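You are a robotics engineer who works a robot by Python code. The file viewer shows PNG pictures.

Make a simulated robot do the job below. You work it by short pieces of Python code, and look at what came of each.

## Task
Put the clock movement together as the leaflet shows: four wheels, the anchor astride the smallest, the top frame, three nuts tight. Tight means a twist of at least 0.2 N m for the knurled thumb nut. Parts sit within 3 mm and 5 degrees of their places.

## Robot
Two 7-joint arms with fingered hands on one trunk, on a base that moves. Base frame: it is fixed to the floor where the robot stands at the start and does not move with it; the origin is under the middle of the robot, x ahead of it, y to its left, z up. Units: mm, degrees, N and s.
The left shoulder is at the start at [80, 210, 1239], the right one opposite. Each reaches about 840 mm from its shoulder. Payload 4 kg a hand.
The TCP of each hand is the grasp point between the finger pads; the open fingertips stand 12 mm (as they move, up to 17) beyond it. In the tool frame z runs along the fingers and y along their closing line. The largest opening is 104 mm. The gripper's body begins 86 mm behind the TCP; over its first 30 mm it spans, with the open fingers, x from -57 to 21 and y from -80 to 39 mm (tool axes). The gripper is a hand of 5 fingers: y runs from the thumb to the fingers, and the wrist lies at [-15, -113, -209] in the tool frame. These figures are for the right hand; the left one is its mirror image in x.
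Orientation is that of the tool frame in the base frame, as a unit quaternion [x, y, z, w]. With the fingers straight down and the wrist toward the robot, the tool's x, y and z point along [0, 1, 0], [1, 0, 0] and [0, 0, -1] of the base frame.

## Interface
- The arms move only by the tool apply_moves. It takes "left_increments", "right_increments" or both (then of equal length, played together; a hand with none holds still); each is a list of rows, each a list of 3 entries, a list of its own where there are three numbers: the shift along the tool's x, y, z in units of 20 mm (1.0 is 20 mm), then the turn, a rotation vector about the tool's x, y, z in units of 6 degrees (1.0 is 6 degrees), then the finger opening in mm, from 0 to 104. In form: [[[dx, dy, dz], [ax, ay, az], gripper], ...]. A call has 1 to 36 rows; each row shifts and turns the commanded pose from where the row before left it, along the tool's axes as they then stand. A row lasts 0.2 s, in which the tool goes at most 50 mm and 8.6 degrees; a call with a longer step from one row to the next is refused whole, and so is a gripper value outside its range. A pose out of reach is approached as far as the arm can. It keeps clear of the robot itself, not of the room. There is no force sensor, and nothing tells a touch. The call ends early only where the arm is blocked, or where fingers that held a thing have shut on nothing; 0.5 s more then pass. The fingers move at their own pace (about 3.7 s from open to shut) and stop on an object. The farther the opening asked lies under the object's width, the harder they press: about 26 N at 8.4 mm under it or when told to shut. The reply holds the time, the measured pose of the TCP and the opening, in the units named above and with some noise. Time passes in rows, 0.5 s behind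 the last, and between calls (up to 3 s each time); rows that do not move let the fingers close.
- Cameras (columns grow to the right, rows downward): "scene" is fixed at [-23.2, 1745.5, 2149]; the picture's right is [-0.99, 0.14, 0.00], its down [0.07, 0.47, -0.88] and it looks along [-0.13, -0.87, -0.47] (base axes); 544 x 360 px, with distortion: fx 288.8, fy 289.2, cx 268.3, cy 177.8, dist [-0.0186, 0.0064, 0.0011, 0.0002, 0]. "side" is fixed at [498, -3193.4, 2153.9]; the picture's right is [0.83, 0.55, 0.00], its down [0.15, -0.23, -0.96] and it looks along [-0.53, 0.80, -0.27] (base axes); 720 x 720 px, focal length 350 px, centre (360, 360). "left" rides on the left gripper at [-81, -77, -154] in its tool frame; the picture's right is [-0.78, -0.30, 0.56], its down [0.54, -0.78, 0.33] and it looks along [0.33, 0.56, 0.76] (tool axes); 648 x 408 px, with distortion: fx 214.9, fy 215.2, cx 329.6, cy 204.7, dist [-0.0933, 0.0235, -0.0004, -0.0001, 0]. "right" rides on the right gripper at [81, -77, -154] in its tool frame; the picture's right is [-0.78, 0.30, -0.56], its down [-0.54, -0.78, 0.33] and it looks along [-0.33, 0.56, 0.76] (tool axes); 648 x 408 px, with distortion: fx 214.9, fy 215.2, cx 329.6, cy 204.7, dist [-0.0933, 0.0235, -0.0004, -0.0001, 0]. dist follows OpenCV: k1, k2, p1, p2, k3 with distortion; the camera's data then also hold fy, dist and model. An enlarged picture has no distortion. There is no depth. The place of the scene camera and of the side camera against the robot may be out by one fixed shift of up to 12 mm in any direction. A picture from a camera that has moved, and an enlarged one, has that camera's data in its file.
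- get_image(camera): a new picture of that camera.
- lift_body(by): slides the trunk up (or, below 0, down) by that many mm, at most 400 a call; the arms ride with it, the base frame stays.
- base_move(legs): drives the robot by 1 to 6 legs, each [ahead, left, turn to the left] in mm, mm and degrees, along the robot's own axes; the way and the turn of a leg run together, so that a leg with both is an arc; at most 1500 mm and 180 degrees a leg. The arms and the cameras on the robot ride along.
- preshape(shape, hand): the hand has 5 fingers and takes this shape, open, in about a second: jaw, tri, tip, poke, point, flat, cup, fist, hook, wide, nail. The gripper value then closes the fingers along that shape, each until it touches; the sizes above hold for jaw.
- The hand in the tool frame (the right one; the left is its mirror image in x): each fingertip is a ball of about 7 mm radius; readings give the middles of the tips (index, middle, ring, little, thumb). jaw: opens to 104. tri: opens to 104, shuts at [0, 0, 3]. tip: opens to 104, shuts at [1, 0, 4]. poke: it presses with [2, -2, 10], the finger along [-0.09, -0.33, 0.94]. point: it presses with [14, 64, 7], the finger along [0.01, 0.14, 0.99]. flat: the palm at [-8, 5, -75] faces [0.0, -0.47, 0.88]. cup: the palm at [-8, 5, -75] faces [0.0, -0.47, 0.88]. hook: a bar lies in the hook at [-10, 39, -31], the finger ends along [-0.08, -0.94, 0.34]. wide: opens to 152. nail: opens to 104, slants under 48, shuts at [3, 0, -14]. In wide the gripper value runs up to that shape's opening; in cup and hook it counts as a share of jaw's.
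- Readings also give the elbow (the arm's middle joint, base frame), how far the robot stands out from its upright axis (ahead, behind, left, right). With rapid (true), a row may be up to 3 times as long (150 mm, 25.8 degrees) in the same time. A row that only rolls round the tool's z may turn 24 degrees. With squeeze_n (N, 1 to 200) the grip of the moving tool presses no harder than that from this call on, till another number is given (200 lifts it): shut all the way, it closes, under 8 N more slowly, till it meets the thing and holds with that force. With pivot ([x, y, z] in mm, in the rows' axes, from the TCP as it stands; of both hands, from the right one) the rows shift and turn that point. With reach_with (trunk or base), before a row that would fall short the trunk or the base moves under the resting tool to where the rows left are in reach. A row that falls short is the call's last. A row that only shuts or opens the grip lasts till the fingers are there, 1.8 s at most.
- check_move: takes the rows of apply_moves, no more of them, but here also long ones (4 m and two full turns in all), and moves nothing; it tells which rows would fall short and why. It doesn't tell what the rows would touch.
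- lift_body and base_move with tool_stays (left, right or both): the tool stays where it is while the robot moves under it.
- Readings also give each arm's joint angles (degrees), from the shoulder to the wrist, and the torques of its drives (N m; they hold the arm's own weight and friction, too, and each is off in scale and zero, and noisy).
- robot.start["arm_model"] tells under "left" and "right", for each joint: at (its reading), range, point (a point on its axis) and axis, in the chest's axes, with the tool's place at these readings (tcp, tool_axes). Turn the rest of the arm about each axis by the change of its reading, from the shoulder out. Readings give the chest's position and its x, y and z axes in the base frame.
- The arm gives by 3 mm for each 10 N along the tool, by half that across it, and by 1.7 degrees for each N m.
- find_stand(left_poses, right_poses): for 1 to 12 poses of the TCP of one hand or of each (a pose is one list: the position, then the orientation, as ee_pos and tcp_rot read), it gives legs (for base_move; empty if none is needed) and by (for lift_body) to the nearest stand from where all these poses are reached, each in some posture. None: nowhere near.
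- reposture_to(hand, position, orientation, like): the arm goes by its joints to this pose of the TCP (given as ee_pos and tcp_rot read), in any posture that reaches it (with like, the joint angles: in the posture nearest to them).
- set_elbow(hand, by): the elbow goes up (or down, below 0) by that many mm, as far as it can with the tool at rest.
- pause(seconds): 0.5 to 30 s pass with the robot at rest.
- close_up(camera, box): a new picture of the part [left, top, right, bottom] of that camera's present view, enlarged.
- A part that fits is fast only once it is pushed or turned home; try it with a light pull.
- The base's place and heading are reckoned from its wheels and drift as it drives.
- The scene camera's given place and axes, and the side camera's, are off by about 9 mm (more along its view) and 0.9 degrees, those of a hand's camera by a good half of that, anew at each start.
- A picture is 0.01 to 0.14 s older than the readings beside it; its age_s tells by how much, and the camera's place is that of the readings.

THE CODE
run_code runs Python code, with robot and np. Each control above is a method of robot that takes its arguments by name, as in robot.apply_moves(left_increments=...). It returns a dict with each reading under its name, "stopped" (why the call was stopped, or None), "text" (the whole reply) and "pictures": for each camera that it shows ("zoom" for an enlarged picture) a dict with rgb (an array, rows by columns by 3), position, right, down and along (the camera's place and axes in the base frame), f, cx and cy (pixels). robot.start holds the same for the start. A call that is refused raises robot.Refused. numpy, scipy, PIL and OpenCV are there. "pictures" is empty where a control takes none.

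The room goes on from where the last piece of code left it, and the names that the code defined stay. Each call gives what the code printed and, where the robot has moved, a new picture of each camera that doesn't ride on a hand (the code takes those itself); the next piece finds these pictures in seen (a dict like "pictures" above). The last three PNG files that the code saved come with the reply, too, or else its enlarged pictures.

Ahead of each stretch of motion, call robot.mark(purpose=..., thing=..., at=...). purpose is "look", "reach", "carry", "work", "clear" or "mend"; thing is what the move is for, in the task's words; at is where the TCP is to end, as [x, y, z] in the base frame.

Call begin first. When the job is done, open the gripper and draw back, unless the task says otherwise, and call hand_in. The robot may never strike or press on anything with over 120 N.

Request:
begin()

```text
The code runs in /workdir/runs/start0.
clock: 0.0
left_ee_pos: [429.2, 535.2, 946.9]
left_tcp_rot: [0.707, 0.707, 0.0, 0.001]
left_opening: 103.4
left_shape: jaw
left_fingertips: [[-6.0, 58.2, 2.8], [10.9, 59.6, 4.1], [27.6, 59.7, 0.2], [43.7, 56.9, -19.1], [0.5, -59.3, 2.3]]
left_joint angles: [69.9, 38.6, -21.4, 83.9, 40.5, -91.3, -38.1]
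left_joint torques: [-0.56, 11.57, 2.08, 5.46, 0.6, 0.7, 0.02]
left_elbow: [134.1, 373.3, 992.9]
right_ee_pos: [500.4, -193.2, 1057.4]
right_tcp_rot: [0.708, 0.707, -0.001, -0.001]
right_opening: 103.7
right_shape: jaw
right_fingertips: [[5.4, 57.9, 3.1], [-10.7, 59.1, 3.8], [-28.3, 58.7, 0.1], [-42.5, 56.7, -18.4], [0.7, -58.2, 1.8]]
right_joint angles: [3.1, 39.9, -3.8, 111.2, 2.3, -113.9, 2.2]
right_joint torques: [-0.07, 9.79, 0.25, 4.15, 0.0, 0.95, -0.06]
right_elbow: [258.3, -221.1, 996.4]
trunk travel left (down, up): [-614.0, 226.0]
robot x, y, heading: [-0.7, 0.5, -0.0]
stands out: [577.0, 270.0, 600.0, 277.0]
chest position: [1.9, 1.3, 1238.0]
chest axes: [[1.0, 0.0, -0.0023], [0.0, 1.0, -0.001], [0.0023, 0.001, 1.0]]
at 0 s; pictures: scene, side
```

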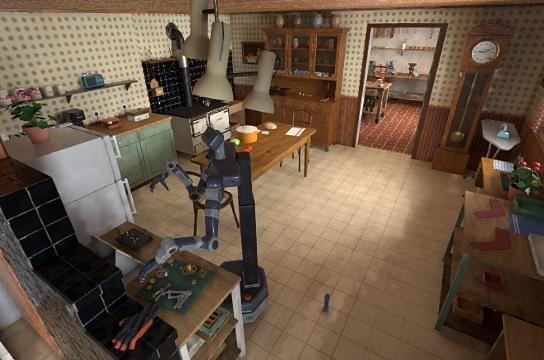

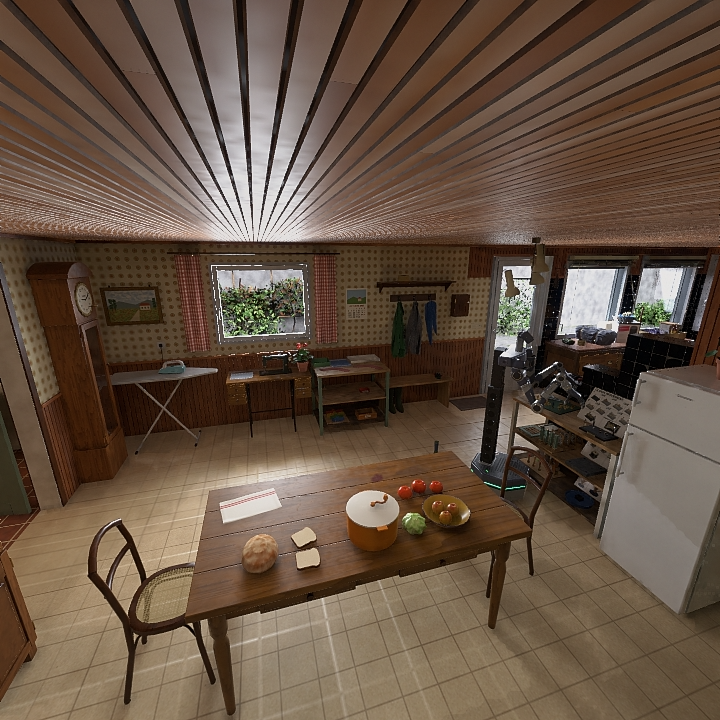

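```python
from PIL import Image
import json
print(robot.start.keys())
def save(p,name,scale=1):
    im=Image.fromarray(p['rgb'])
    if scale!=1: im=im.resize((int(im.width*scale),int(im.height*scale)),Image.LANCZOS)
    im.save(name)
r=robot.close_up(camera='scene',box=[90,205,240,325]); print(r['text']); z1=r['pictures']['zoom']; print({k:v for k,v in z1.items() if k!='rgb'}, z1['rgb'].shape)
save(z1,'a.png')
L=robot.get_image(camera='left')['pictures']['left']; R=robot.get_image(camera='right')['pictures']['right']
print({k:v for k,v in L.items() if k!='rgb'})
save(L,'l.png',2);save(R,'r.png',2)
print(robot.start['arm_model'])
```

```text
dict_keys(['stopped', 'text', 'clock', 'left_ee_pos', 'left_tcp_rot', 'left_opening', 'left_shape', 'left_fingertips', 'left_joint angles', 'left_joint torques', 'left_elbow', 'right_ee_pos', 'right_tcp_rot', 'right_opening', 'right_shape', 'right_fingertips', 'right_joint angles', 'right_joint torques', 'right_elbow', 'trunk travel left (down, up)', 'robot x, y, heading', 'stands out', 'chest position', 'chest axes', 'pictures', 'arm_model'])
2.96 times; it has an f, cx and cy of its own
{'position': array([ -23.2, 1745.5, 2149. ]), 'right': array([-0.9896,  0.144 ,  0.    ]), 'down': array([ 0.0677,  0.4653, -0.8826]), 'along': array([-0.1271, -0.8734, -0.4702]), 'f': 856.2, 'cx': 580.6, 'cy': -80.7, 'age_s': 0.027} (358, 544, 3)
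{'position': array([ 354.9,  454.5, 1100.1]), 'right': array([-0.2956, -0.7771, -0.5557]), 'down': array([-0.7769,  0.5341, -0.3335]), 'along': array([ 0.5558,  0.3331, -0.7616]), 'f': 214.9, 'cx': 329.6, 'cy': 204.7, 'fy': 215.2, 'dist': array([-0.0933,  0.0235, -0.0004, -0.0001,  0.    ]), 'model': 'radial', 'age_s': 0.043}
{'left': {'at': [69.88, 38.57, -21.41, 83.87, 40.51, -91.34, -38.08], 'range': [[-107.0, 107.0], [-66.0, 124.0], [-147.0, 147.0], [2.0, 147.0], [-164.0, 164.0], [-115.0, 115.0], [-172.0, 172.0]], 'point': [[77.0, 208.7, 70.5], [77.2, 208.8, 0.5], [96.7, 261.5, -69.8], [130.2, 373.5, -245.4], [185.9, 422.2, -181.1], [310.6, 548.1, -80.0], [353.0, 548.2, -135.7]], 'axis': [[-0.0023, -0.001, 1.0], [0.939, -0.3439, 0.0018], [-0.2162, -0.5862, 0.7808], [0.7766, -0.588, -0.2264], [-0.6115, -0.6168, -0.4956], [0.4918, -0.787, 0.3726], [-0.6054, -0.0015, 0.7959]], 'slides': [False, False, False, False, False, False, False], 'tcp': [425.1, 533.4, -288.7], 'tool_axes': [[-0.0011, 1.0, 0.001], [1.0, 0.0011, 0.0045], [0.0045, 0.001, -1.0]]}, 'right': {'at': [3.13, 39.87, -3.8, 111.22, 2.28, -113.92, 2.24], 'range': [[-107.0, 107.0], [-66.0, 124.0], [-147.0, 147.0], [2.0, 147.0], [-164.0, 164.0], [-115.0, 115.0], [-172.0, 172.0]], 'point': [[77.0, -211.3, 70.1], [77.2, -211.2, 0.1], [135.0, -214.3, -68.9], [254.4, -222.0, -242.6], [283.2, -218.2, -148.9], [381.6, -211.1, 29.6], [424.0, -211.1, -26.1]], 'axis': [[0.0023, 0.001, -1.0], [-0.0546, -0.9985, -0.0011], [0.6418, -0.0342, -0.7661], [-0.0038, -0.9991, 0.0415], [0.4825, 0.0345, 0.8752], [0.0311, -0.9993, 0.0223], [0.6046, 0.0011, -0.7965]], 'slides': [False, False, False, False, False, False, False], 'tcp': [495.8, -195.9, -179.2], 'tool_axes': [[0.0, 1.0, 0.0014], [1.0, 0.0, 0.0035], [0.0035, 0.0014, -1.0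]]}}
at 0 s; pictures: a.png, l.png, r.png
```

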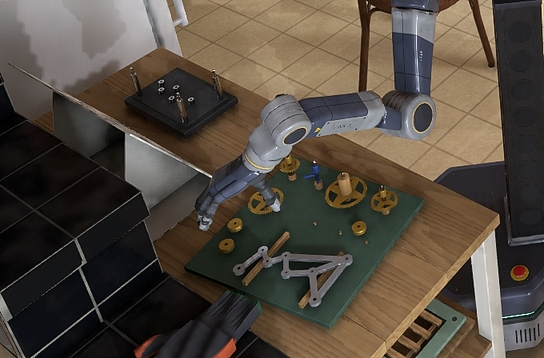

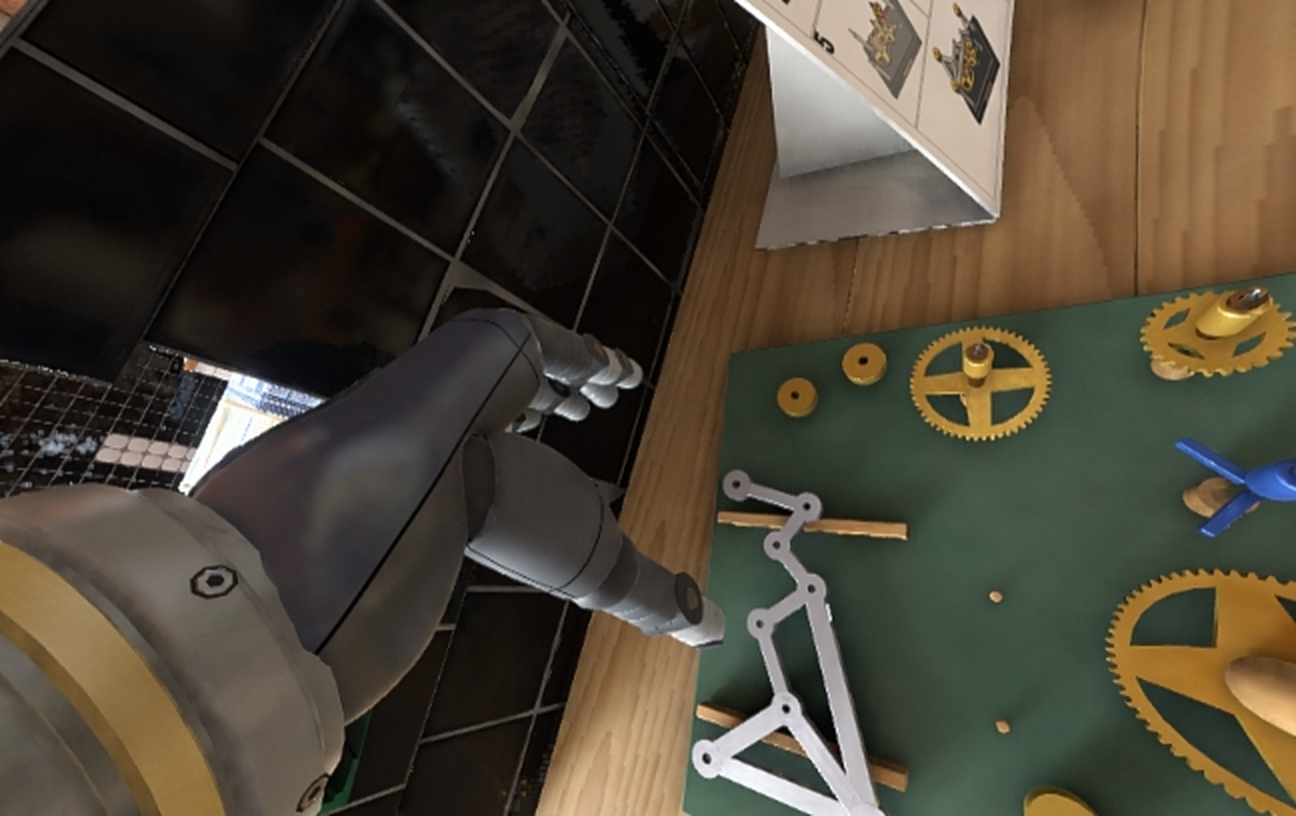

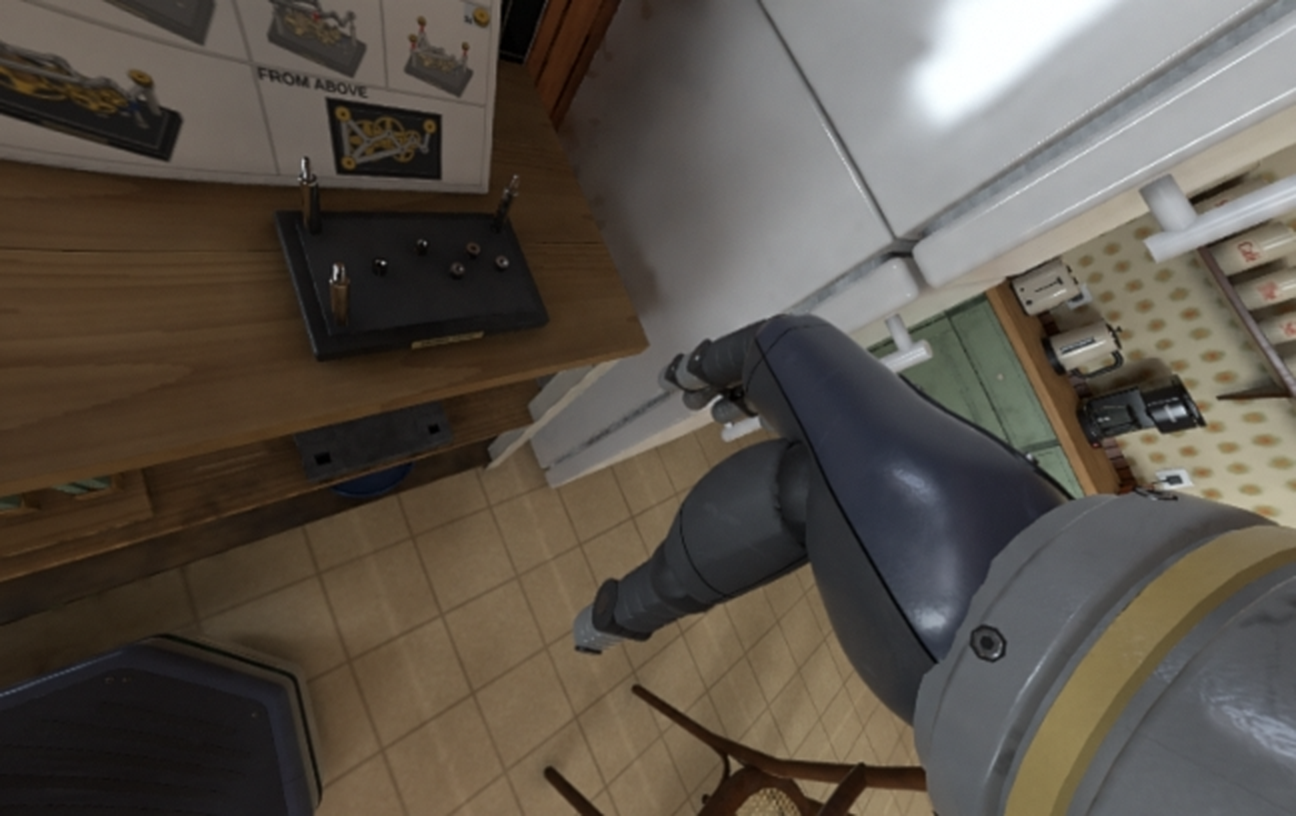

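```python
def zoom(cam,box,name=None,scale=2):
    r=robot.close_up(camera=cam,box=[int(b) for b in box]); p=r['pictures']['zoom']
    if name: save(p,name,scale)
    return p
zs=zoom('side',[555,370,655,470],'a.png',1.5)
zr=zoom('right',[0,0,260,160],'b.png',2)
zm=zoom('scene',[132,240,222,320],'c.png',2.5)
```

```text
at 0 s; pictures: a.png, b.png, c.png
```

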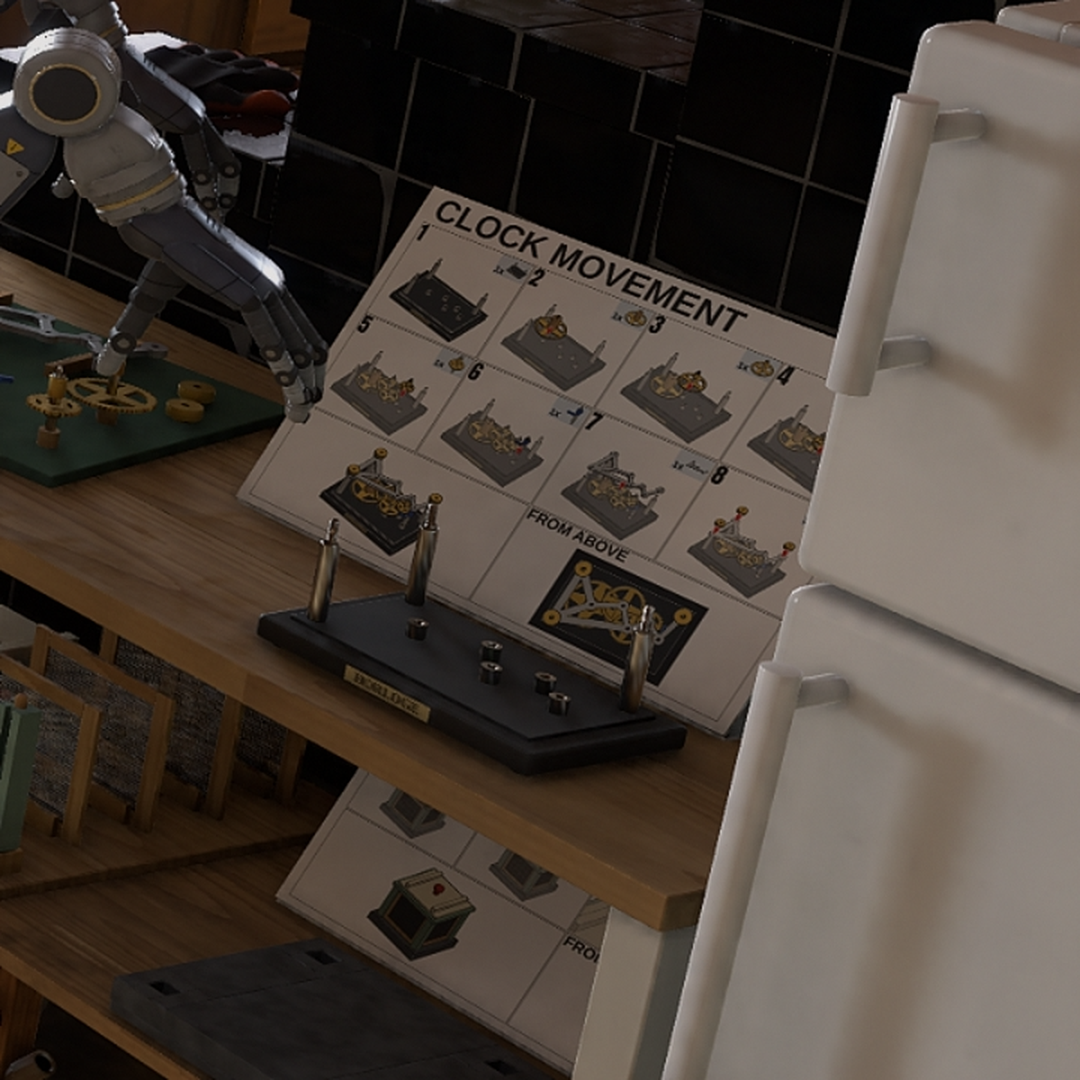

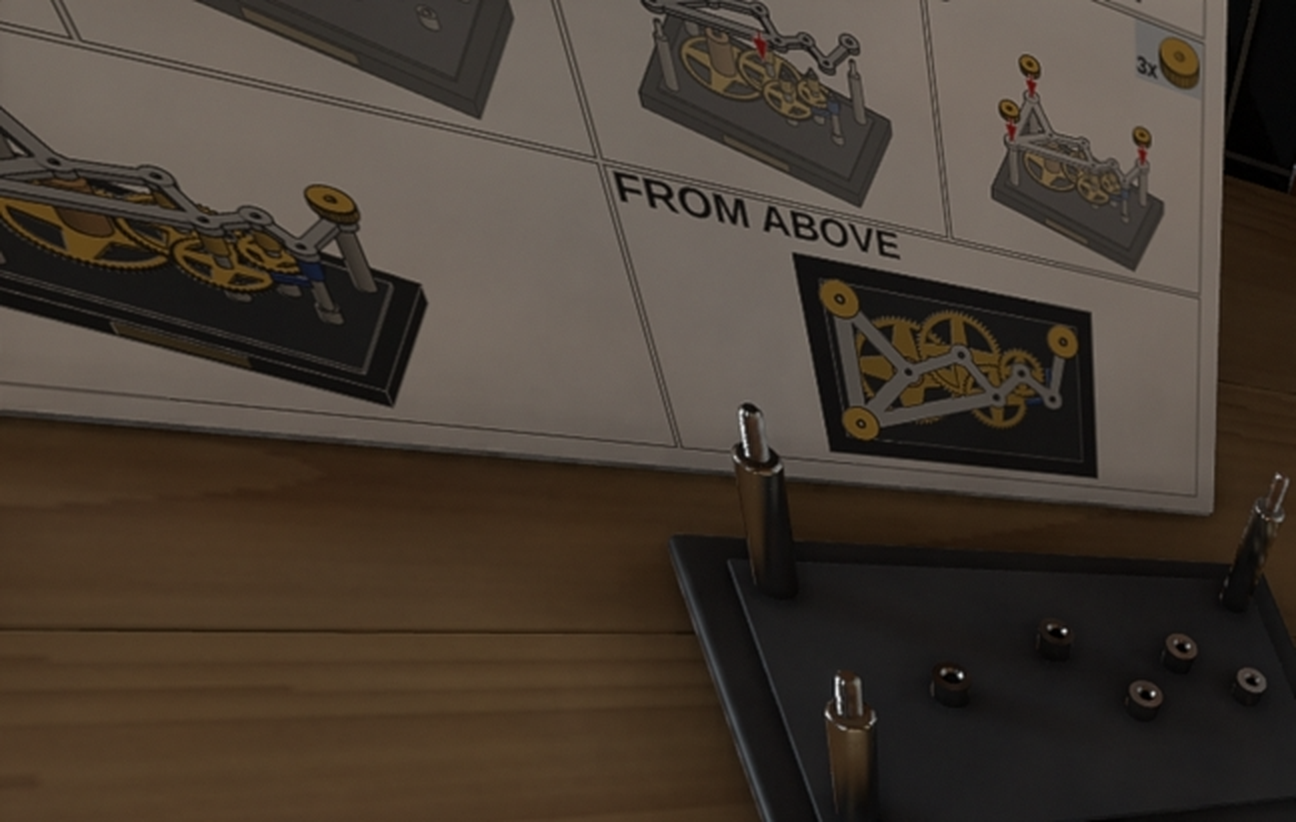

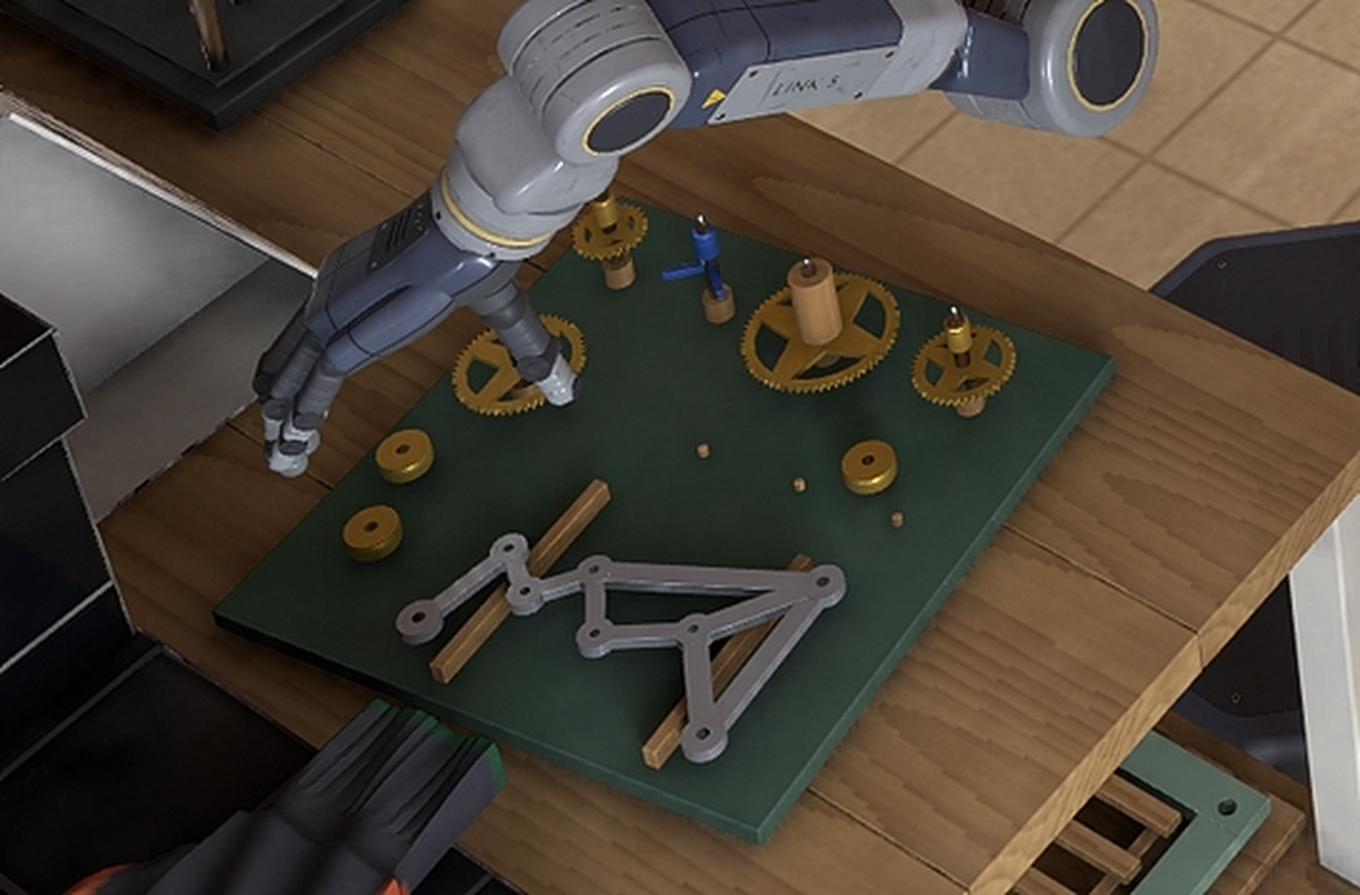

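```python
a=zoom('left',[520,120,648,210],'a.png',2)
b=zoom('left',[540,200,648,290],'b.png',2)
c=zoom('left',[370,140,540,240],'c.png',2)
for p in (a,b,c): print({k:v for k,v in p.items() if k!='rgb'}, p['rgb'].shape)
```

```text
{'position': array([ 354.9,  454.5, 1100.1]), 'right': array([-0.2956, -0.7771, -0.5557]), 'down': array([-0.7769,  0.5341, -0.3335]), 'along': array([ 0.5558,  0.3331, -0.7616]), 'f': 891.3, 'cx': -819.1, 'cy': 385.5, 'age_s': 0.043} (411, 648, 3)
{'position': array([ 354.9,  454.5, 1100.1]), 'right': array([-0.2956, -0.7771, -0.5557]), 'down': array([-0.7769,  0.5341, -0.3335]), 'along': array([ 0.5558,  0.3331, -0.7616]), 'f': 890.5, 'cx': -837.2, 'cy': 20.5, 'age_s': 0.043} (411, 648, 3)
{'position': array([ 354.9,  454.5, 1100.1]), 'right': array([-0.2956, -0.7771, -0.5557]), 'down': array([-0.7769,  0.5341, -0.3335]), 'along': array([ 0.5558,  0.3331, -0.7616]), 'f': 740.8, 'cx': -139.9, 'cy': 260.0, 'age_s': 0.043} (411, 648, 3)
at 0 s; pictures: a.png, b.png, c.png
```

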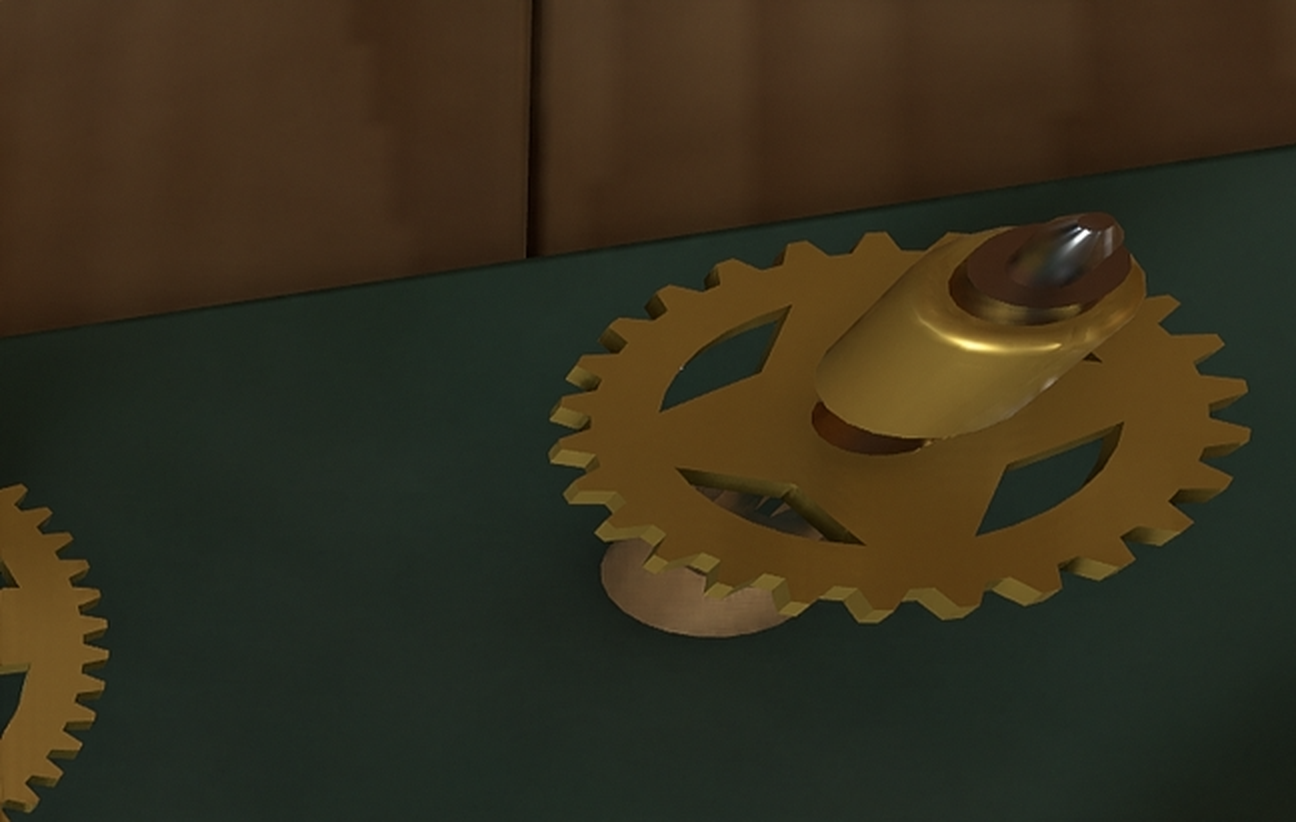

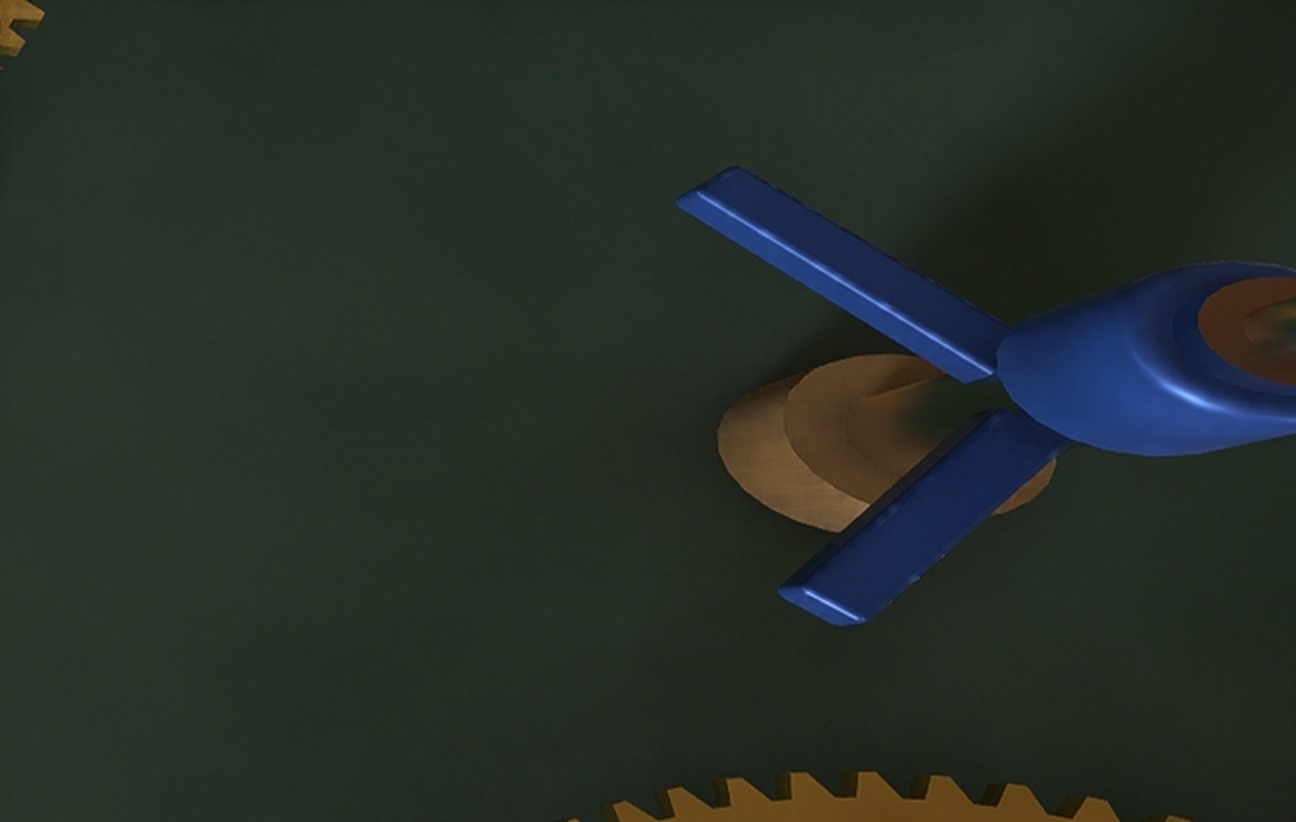

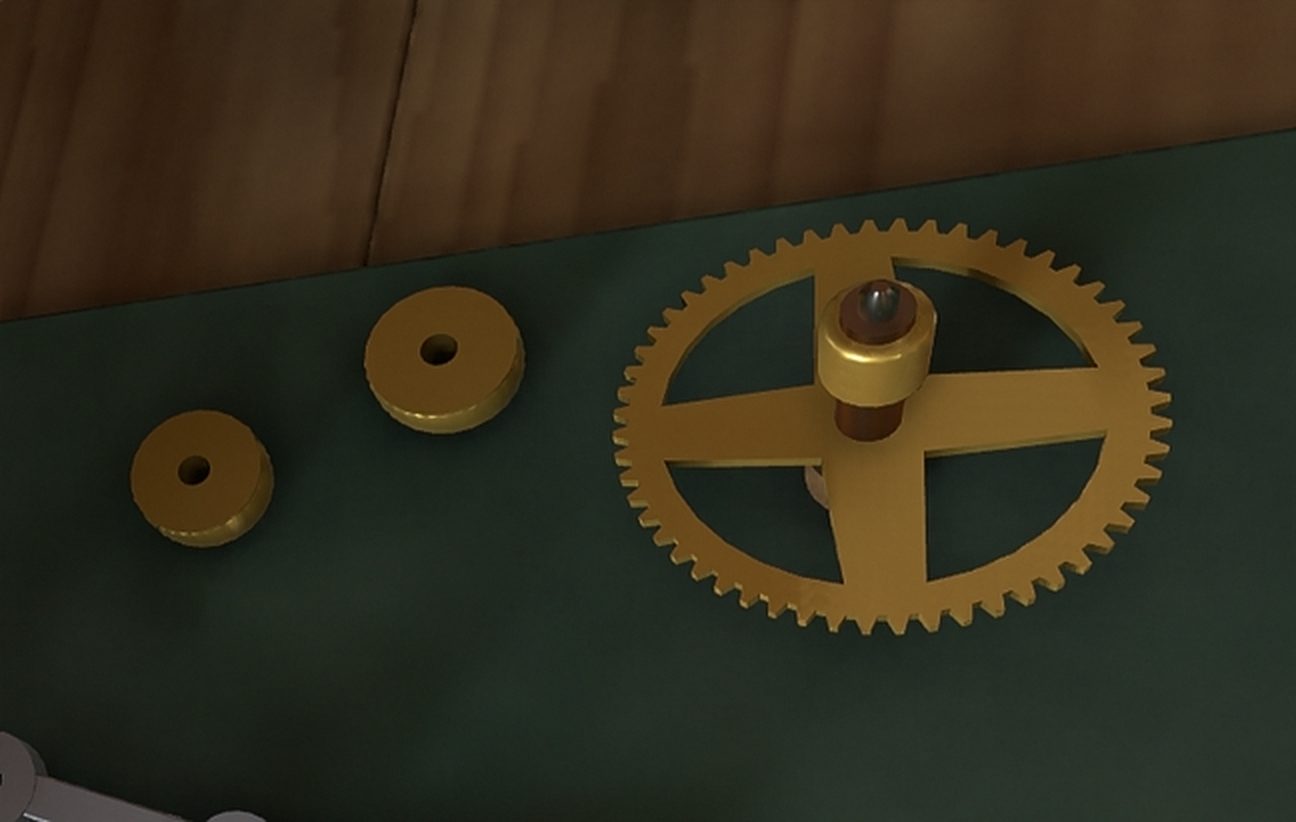

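```python
import cv2, pickle
from scipy.spatial.transform import Rotation as Rot
from PIL import ImageDraw
np.set_printoptions(precision=2,suppress=True,linewidth=160)
def show(p,name,scale=2,gamma=1.0,crop=None,marks=None,grid=None):
    a=p['rgb'].astype(np.float32)/255
    a=(np.clip(a,0,1)**gamma*255).astype(np.uint8)
    x0,y0=0,0
    if crop is not None:
        x0,y0,x1,y1=[int(c) for c in crop]; x0=max(x0,0);y0=max(y0,0); a=a[y0:y1,x0:x1]
    im=Image.fromarray(a).resize((int(a.shape[1]*scale),int(a.shape[0]*scale)),Image.BICUBIC)
    d=ImageDraw.Draw(im)
    if grid:
        for gx in range((x0//grid+1)*grid,x0+a.shape[1],grid):
            X=(gx-x0+.5)*scale; d.line([X,0,X,8],fill=(255,255,0)); d.text((X+2,8),str(gx),fill=(255,255,0))
        for gy in range((y0//grid+1)*grid,y0+a.shape[0],grid):
            Y=(gy-y0+.5)*scale; d.line([0,Y,8,Y],fill=(255,255,0)); d.text((10,Y-5),str(gy),fill=(255,255,0))
    if marks is not None:
        for m in marks:
            X=(m[0]-x0+.5)*scale;Y=(m[1]-y0+.5)*scale
            if len(m)>2:
                d.line([X-6,Y,X+6,Y],fill=(255,0,0));d.line([X,Y-6,X,Y+6],fill=(255,0,0)); d.text((X+5,Y+3),str(m[2]),fill=(0,255,255))
            else: d.ellipse([X-1,Y-1,X+1,Y+1],fill=(255,0,0))
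    im.save(name)
S1=zoom('scene',[150,248,214,290]); print(S1['f'],S1['rgb'].shape)
S2=zoom('scene',[105,215,169,257]); print(S2['f'])
S3=zoom('scene',[135,272,205,318]); print(S3['f'])
show(S1,'a.png',2.5,0.7);show(S2,'b.png',2.5,0.6);show(S3,'c.png',2.5,0.7)
```

```text
2436.2 (358, 544, 3)
2427.0
2220.2
at 0 s; pictures: a.png, b.png, c.png
```

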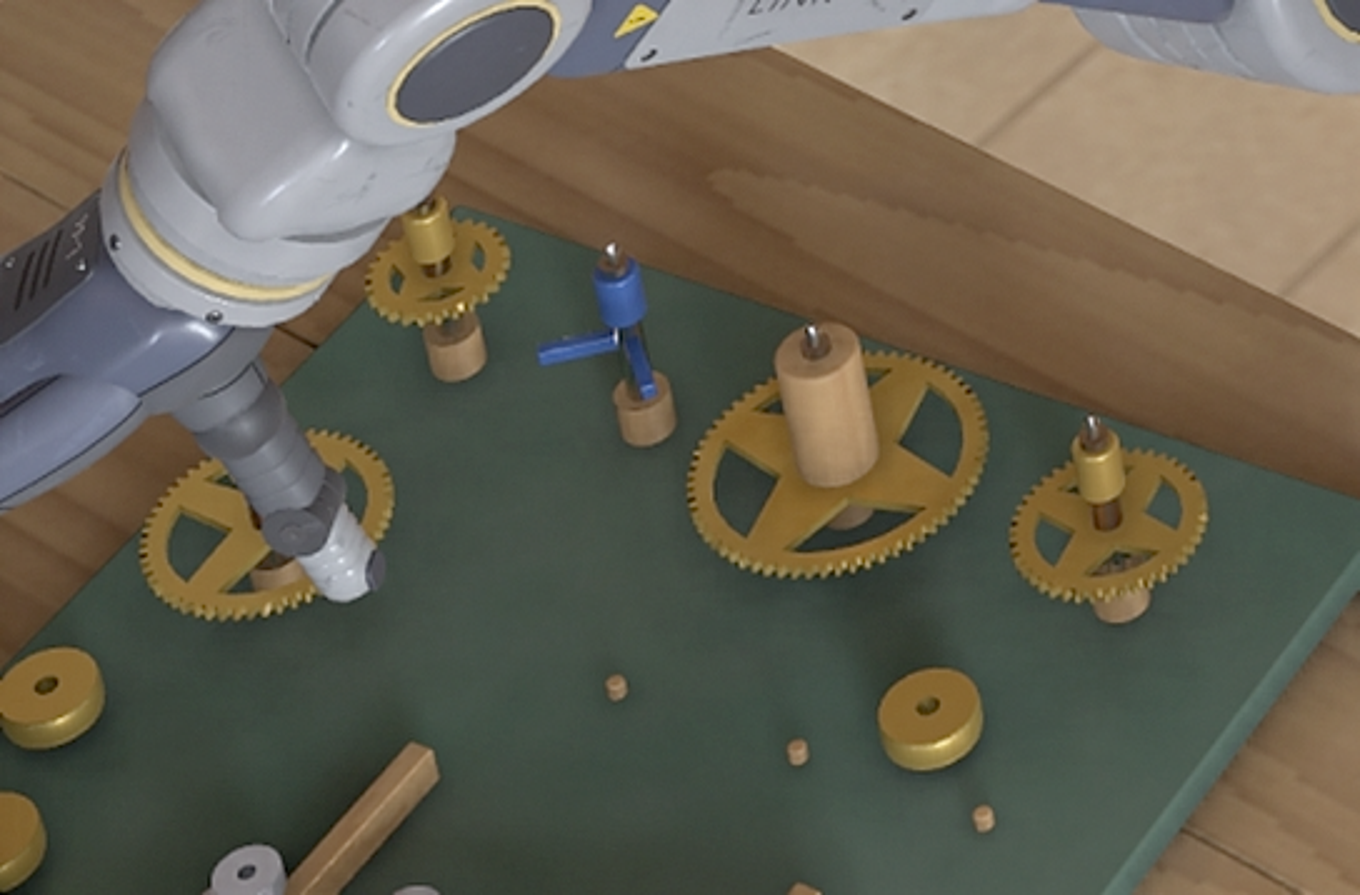

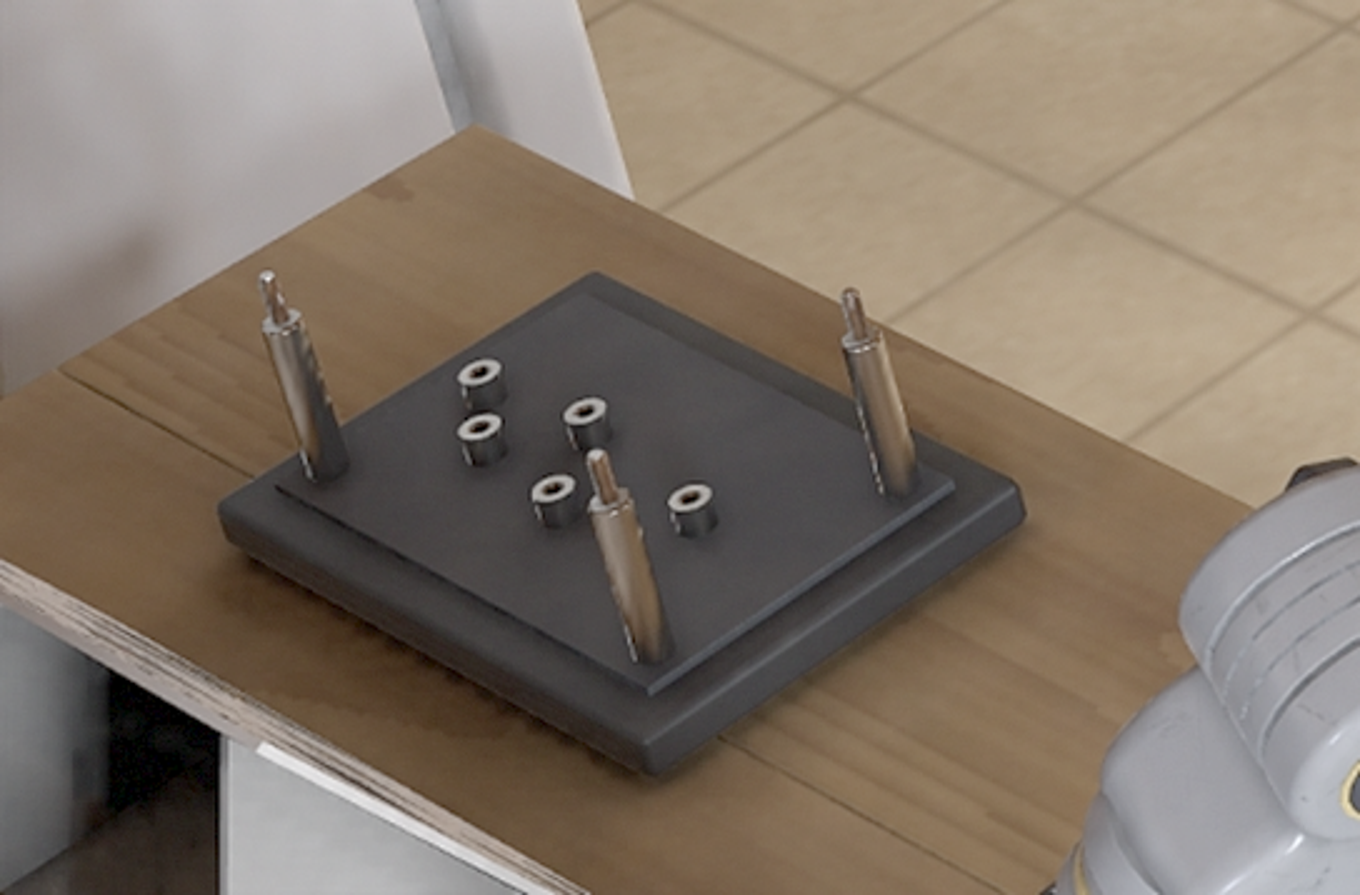

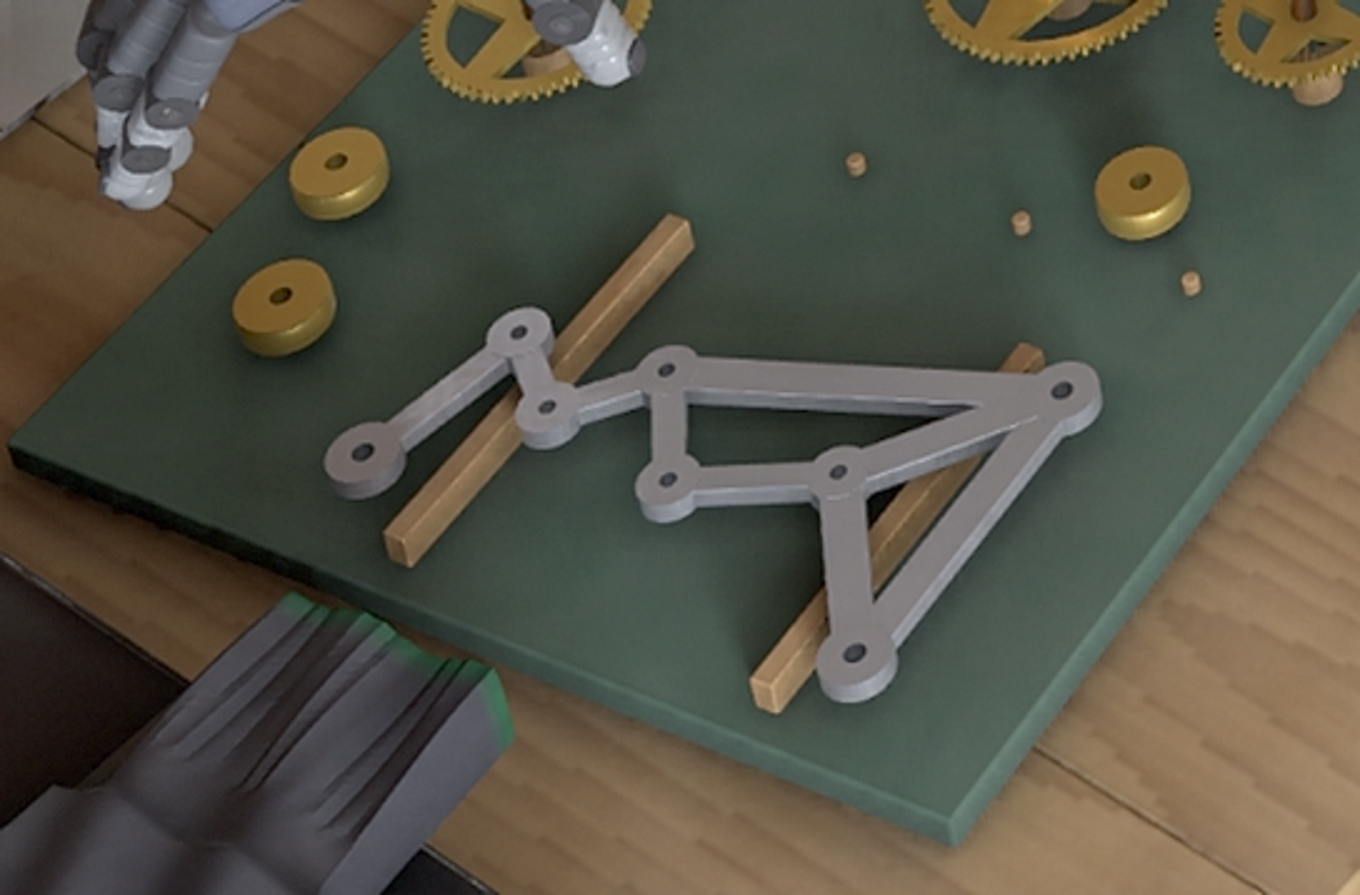

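```python
D1=zoom('side',[515,375,585,445]); print(D1['f'])
D2=zoom('side',[570,385,635,450]); print(D2['f'])
R1=zoom('right',[130,70,290,185]); print(R1['f'])
show(D1,'a.png',1.7,0.6);show(D2,'b.png',1.7,0.6);show(R1,'c.png',2,0.6)
```

```text
3603.0
3880.1
693.2
at 0 s; pictures: a.png, b.png, c.png
```

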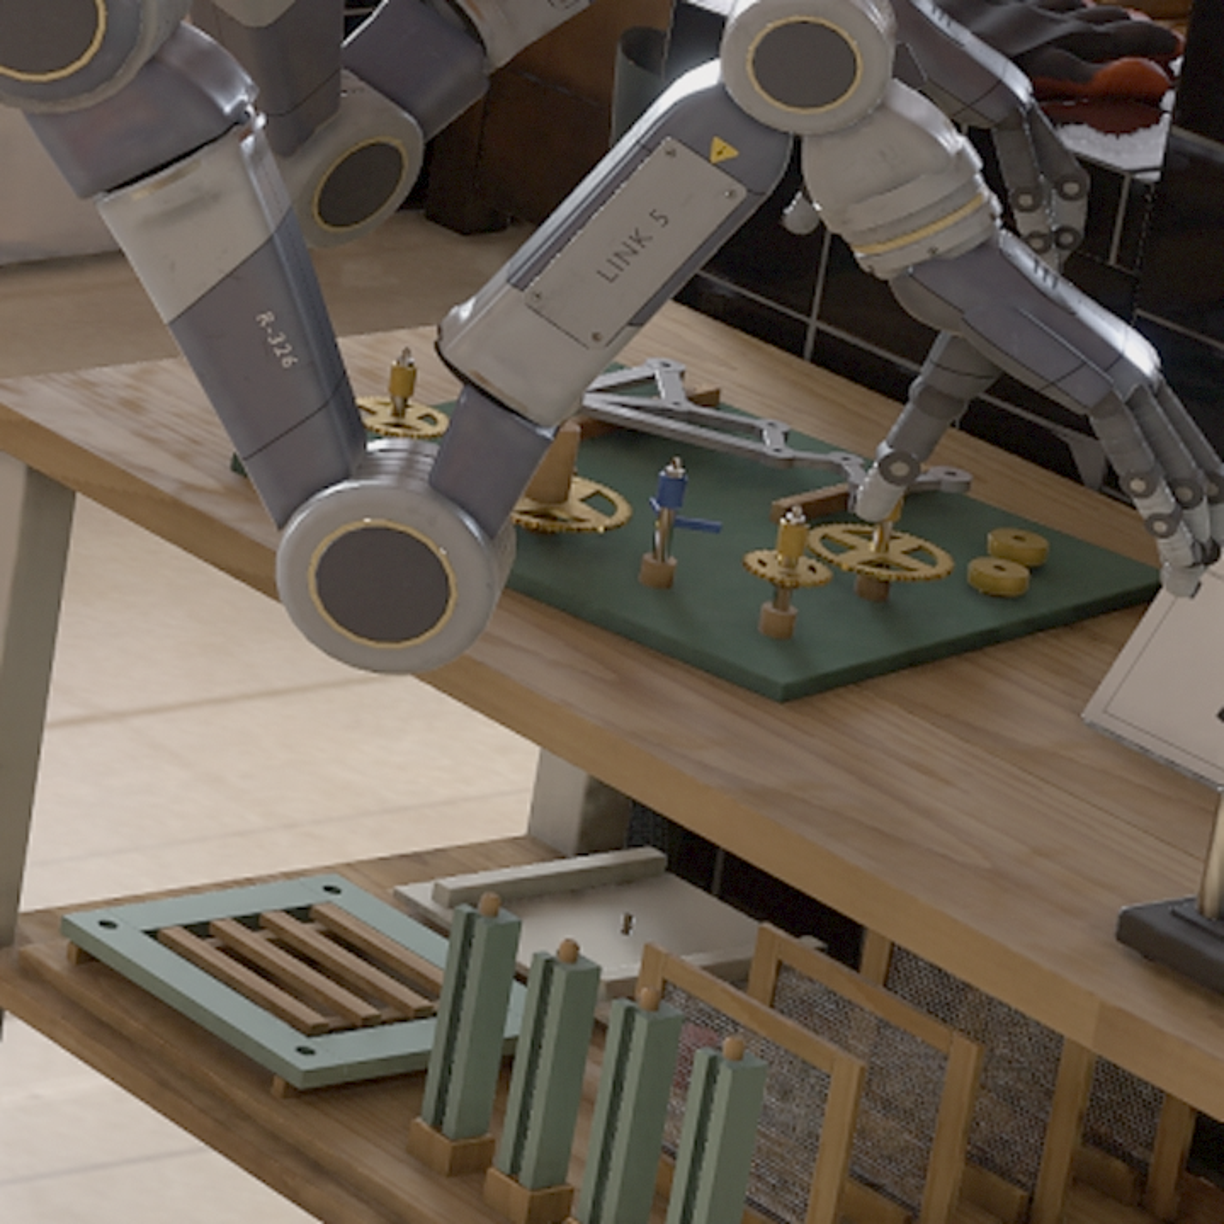

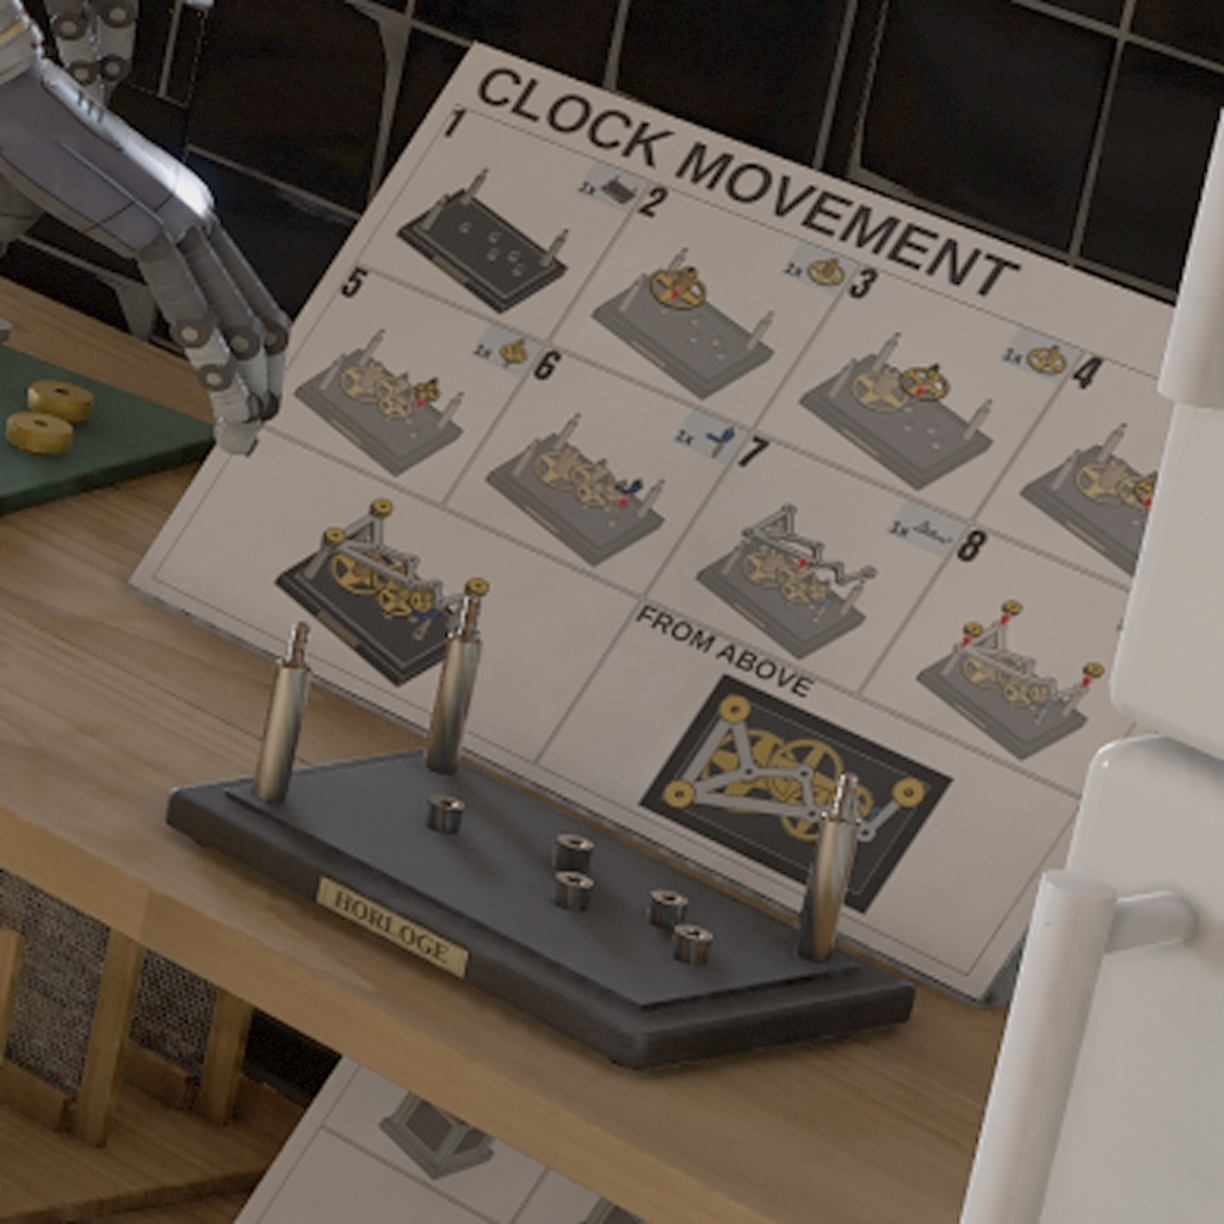

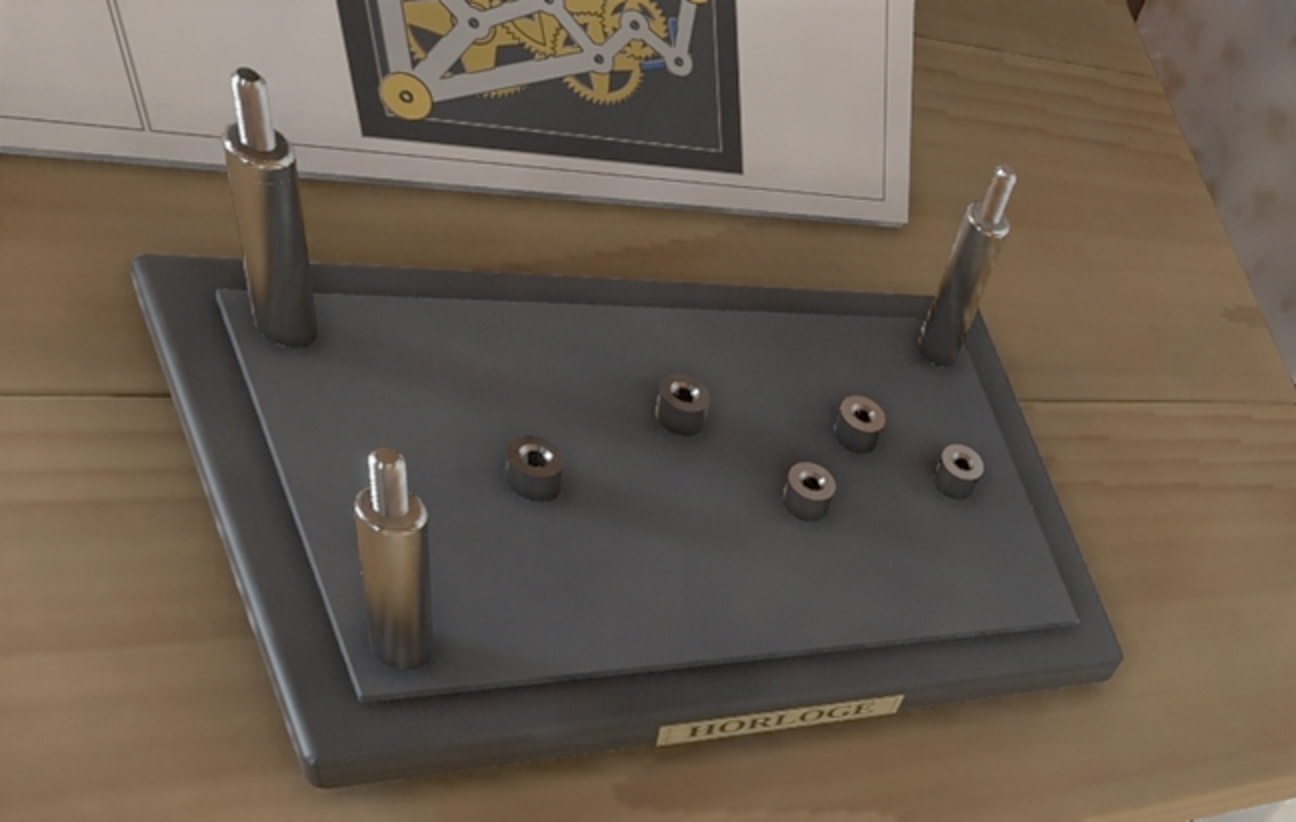

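```python
L1=zoom('left',[340,225,520,408]); print(L1['f'])
L2=zoom('left',[480,270,648,408]); print(L2['f'])
L3=c; L4=a; L5=b
L6=zoom('left',[360,0,520,130]);
show(L1,'a.png',2,0.7);show(L2,'b.png',2,0.7);show(L6,'c.png',2,0.7)
```

```text
433.1
570.0
at 0 s; pictures: a.png, b.png, c.png
```

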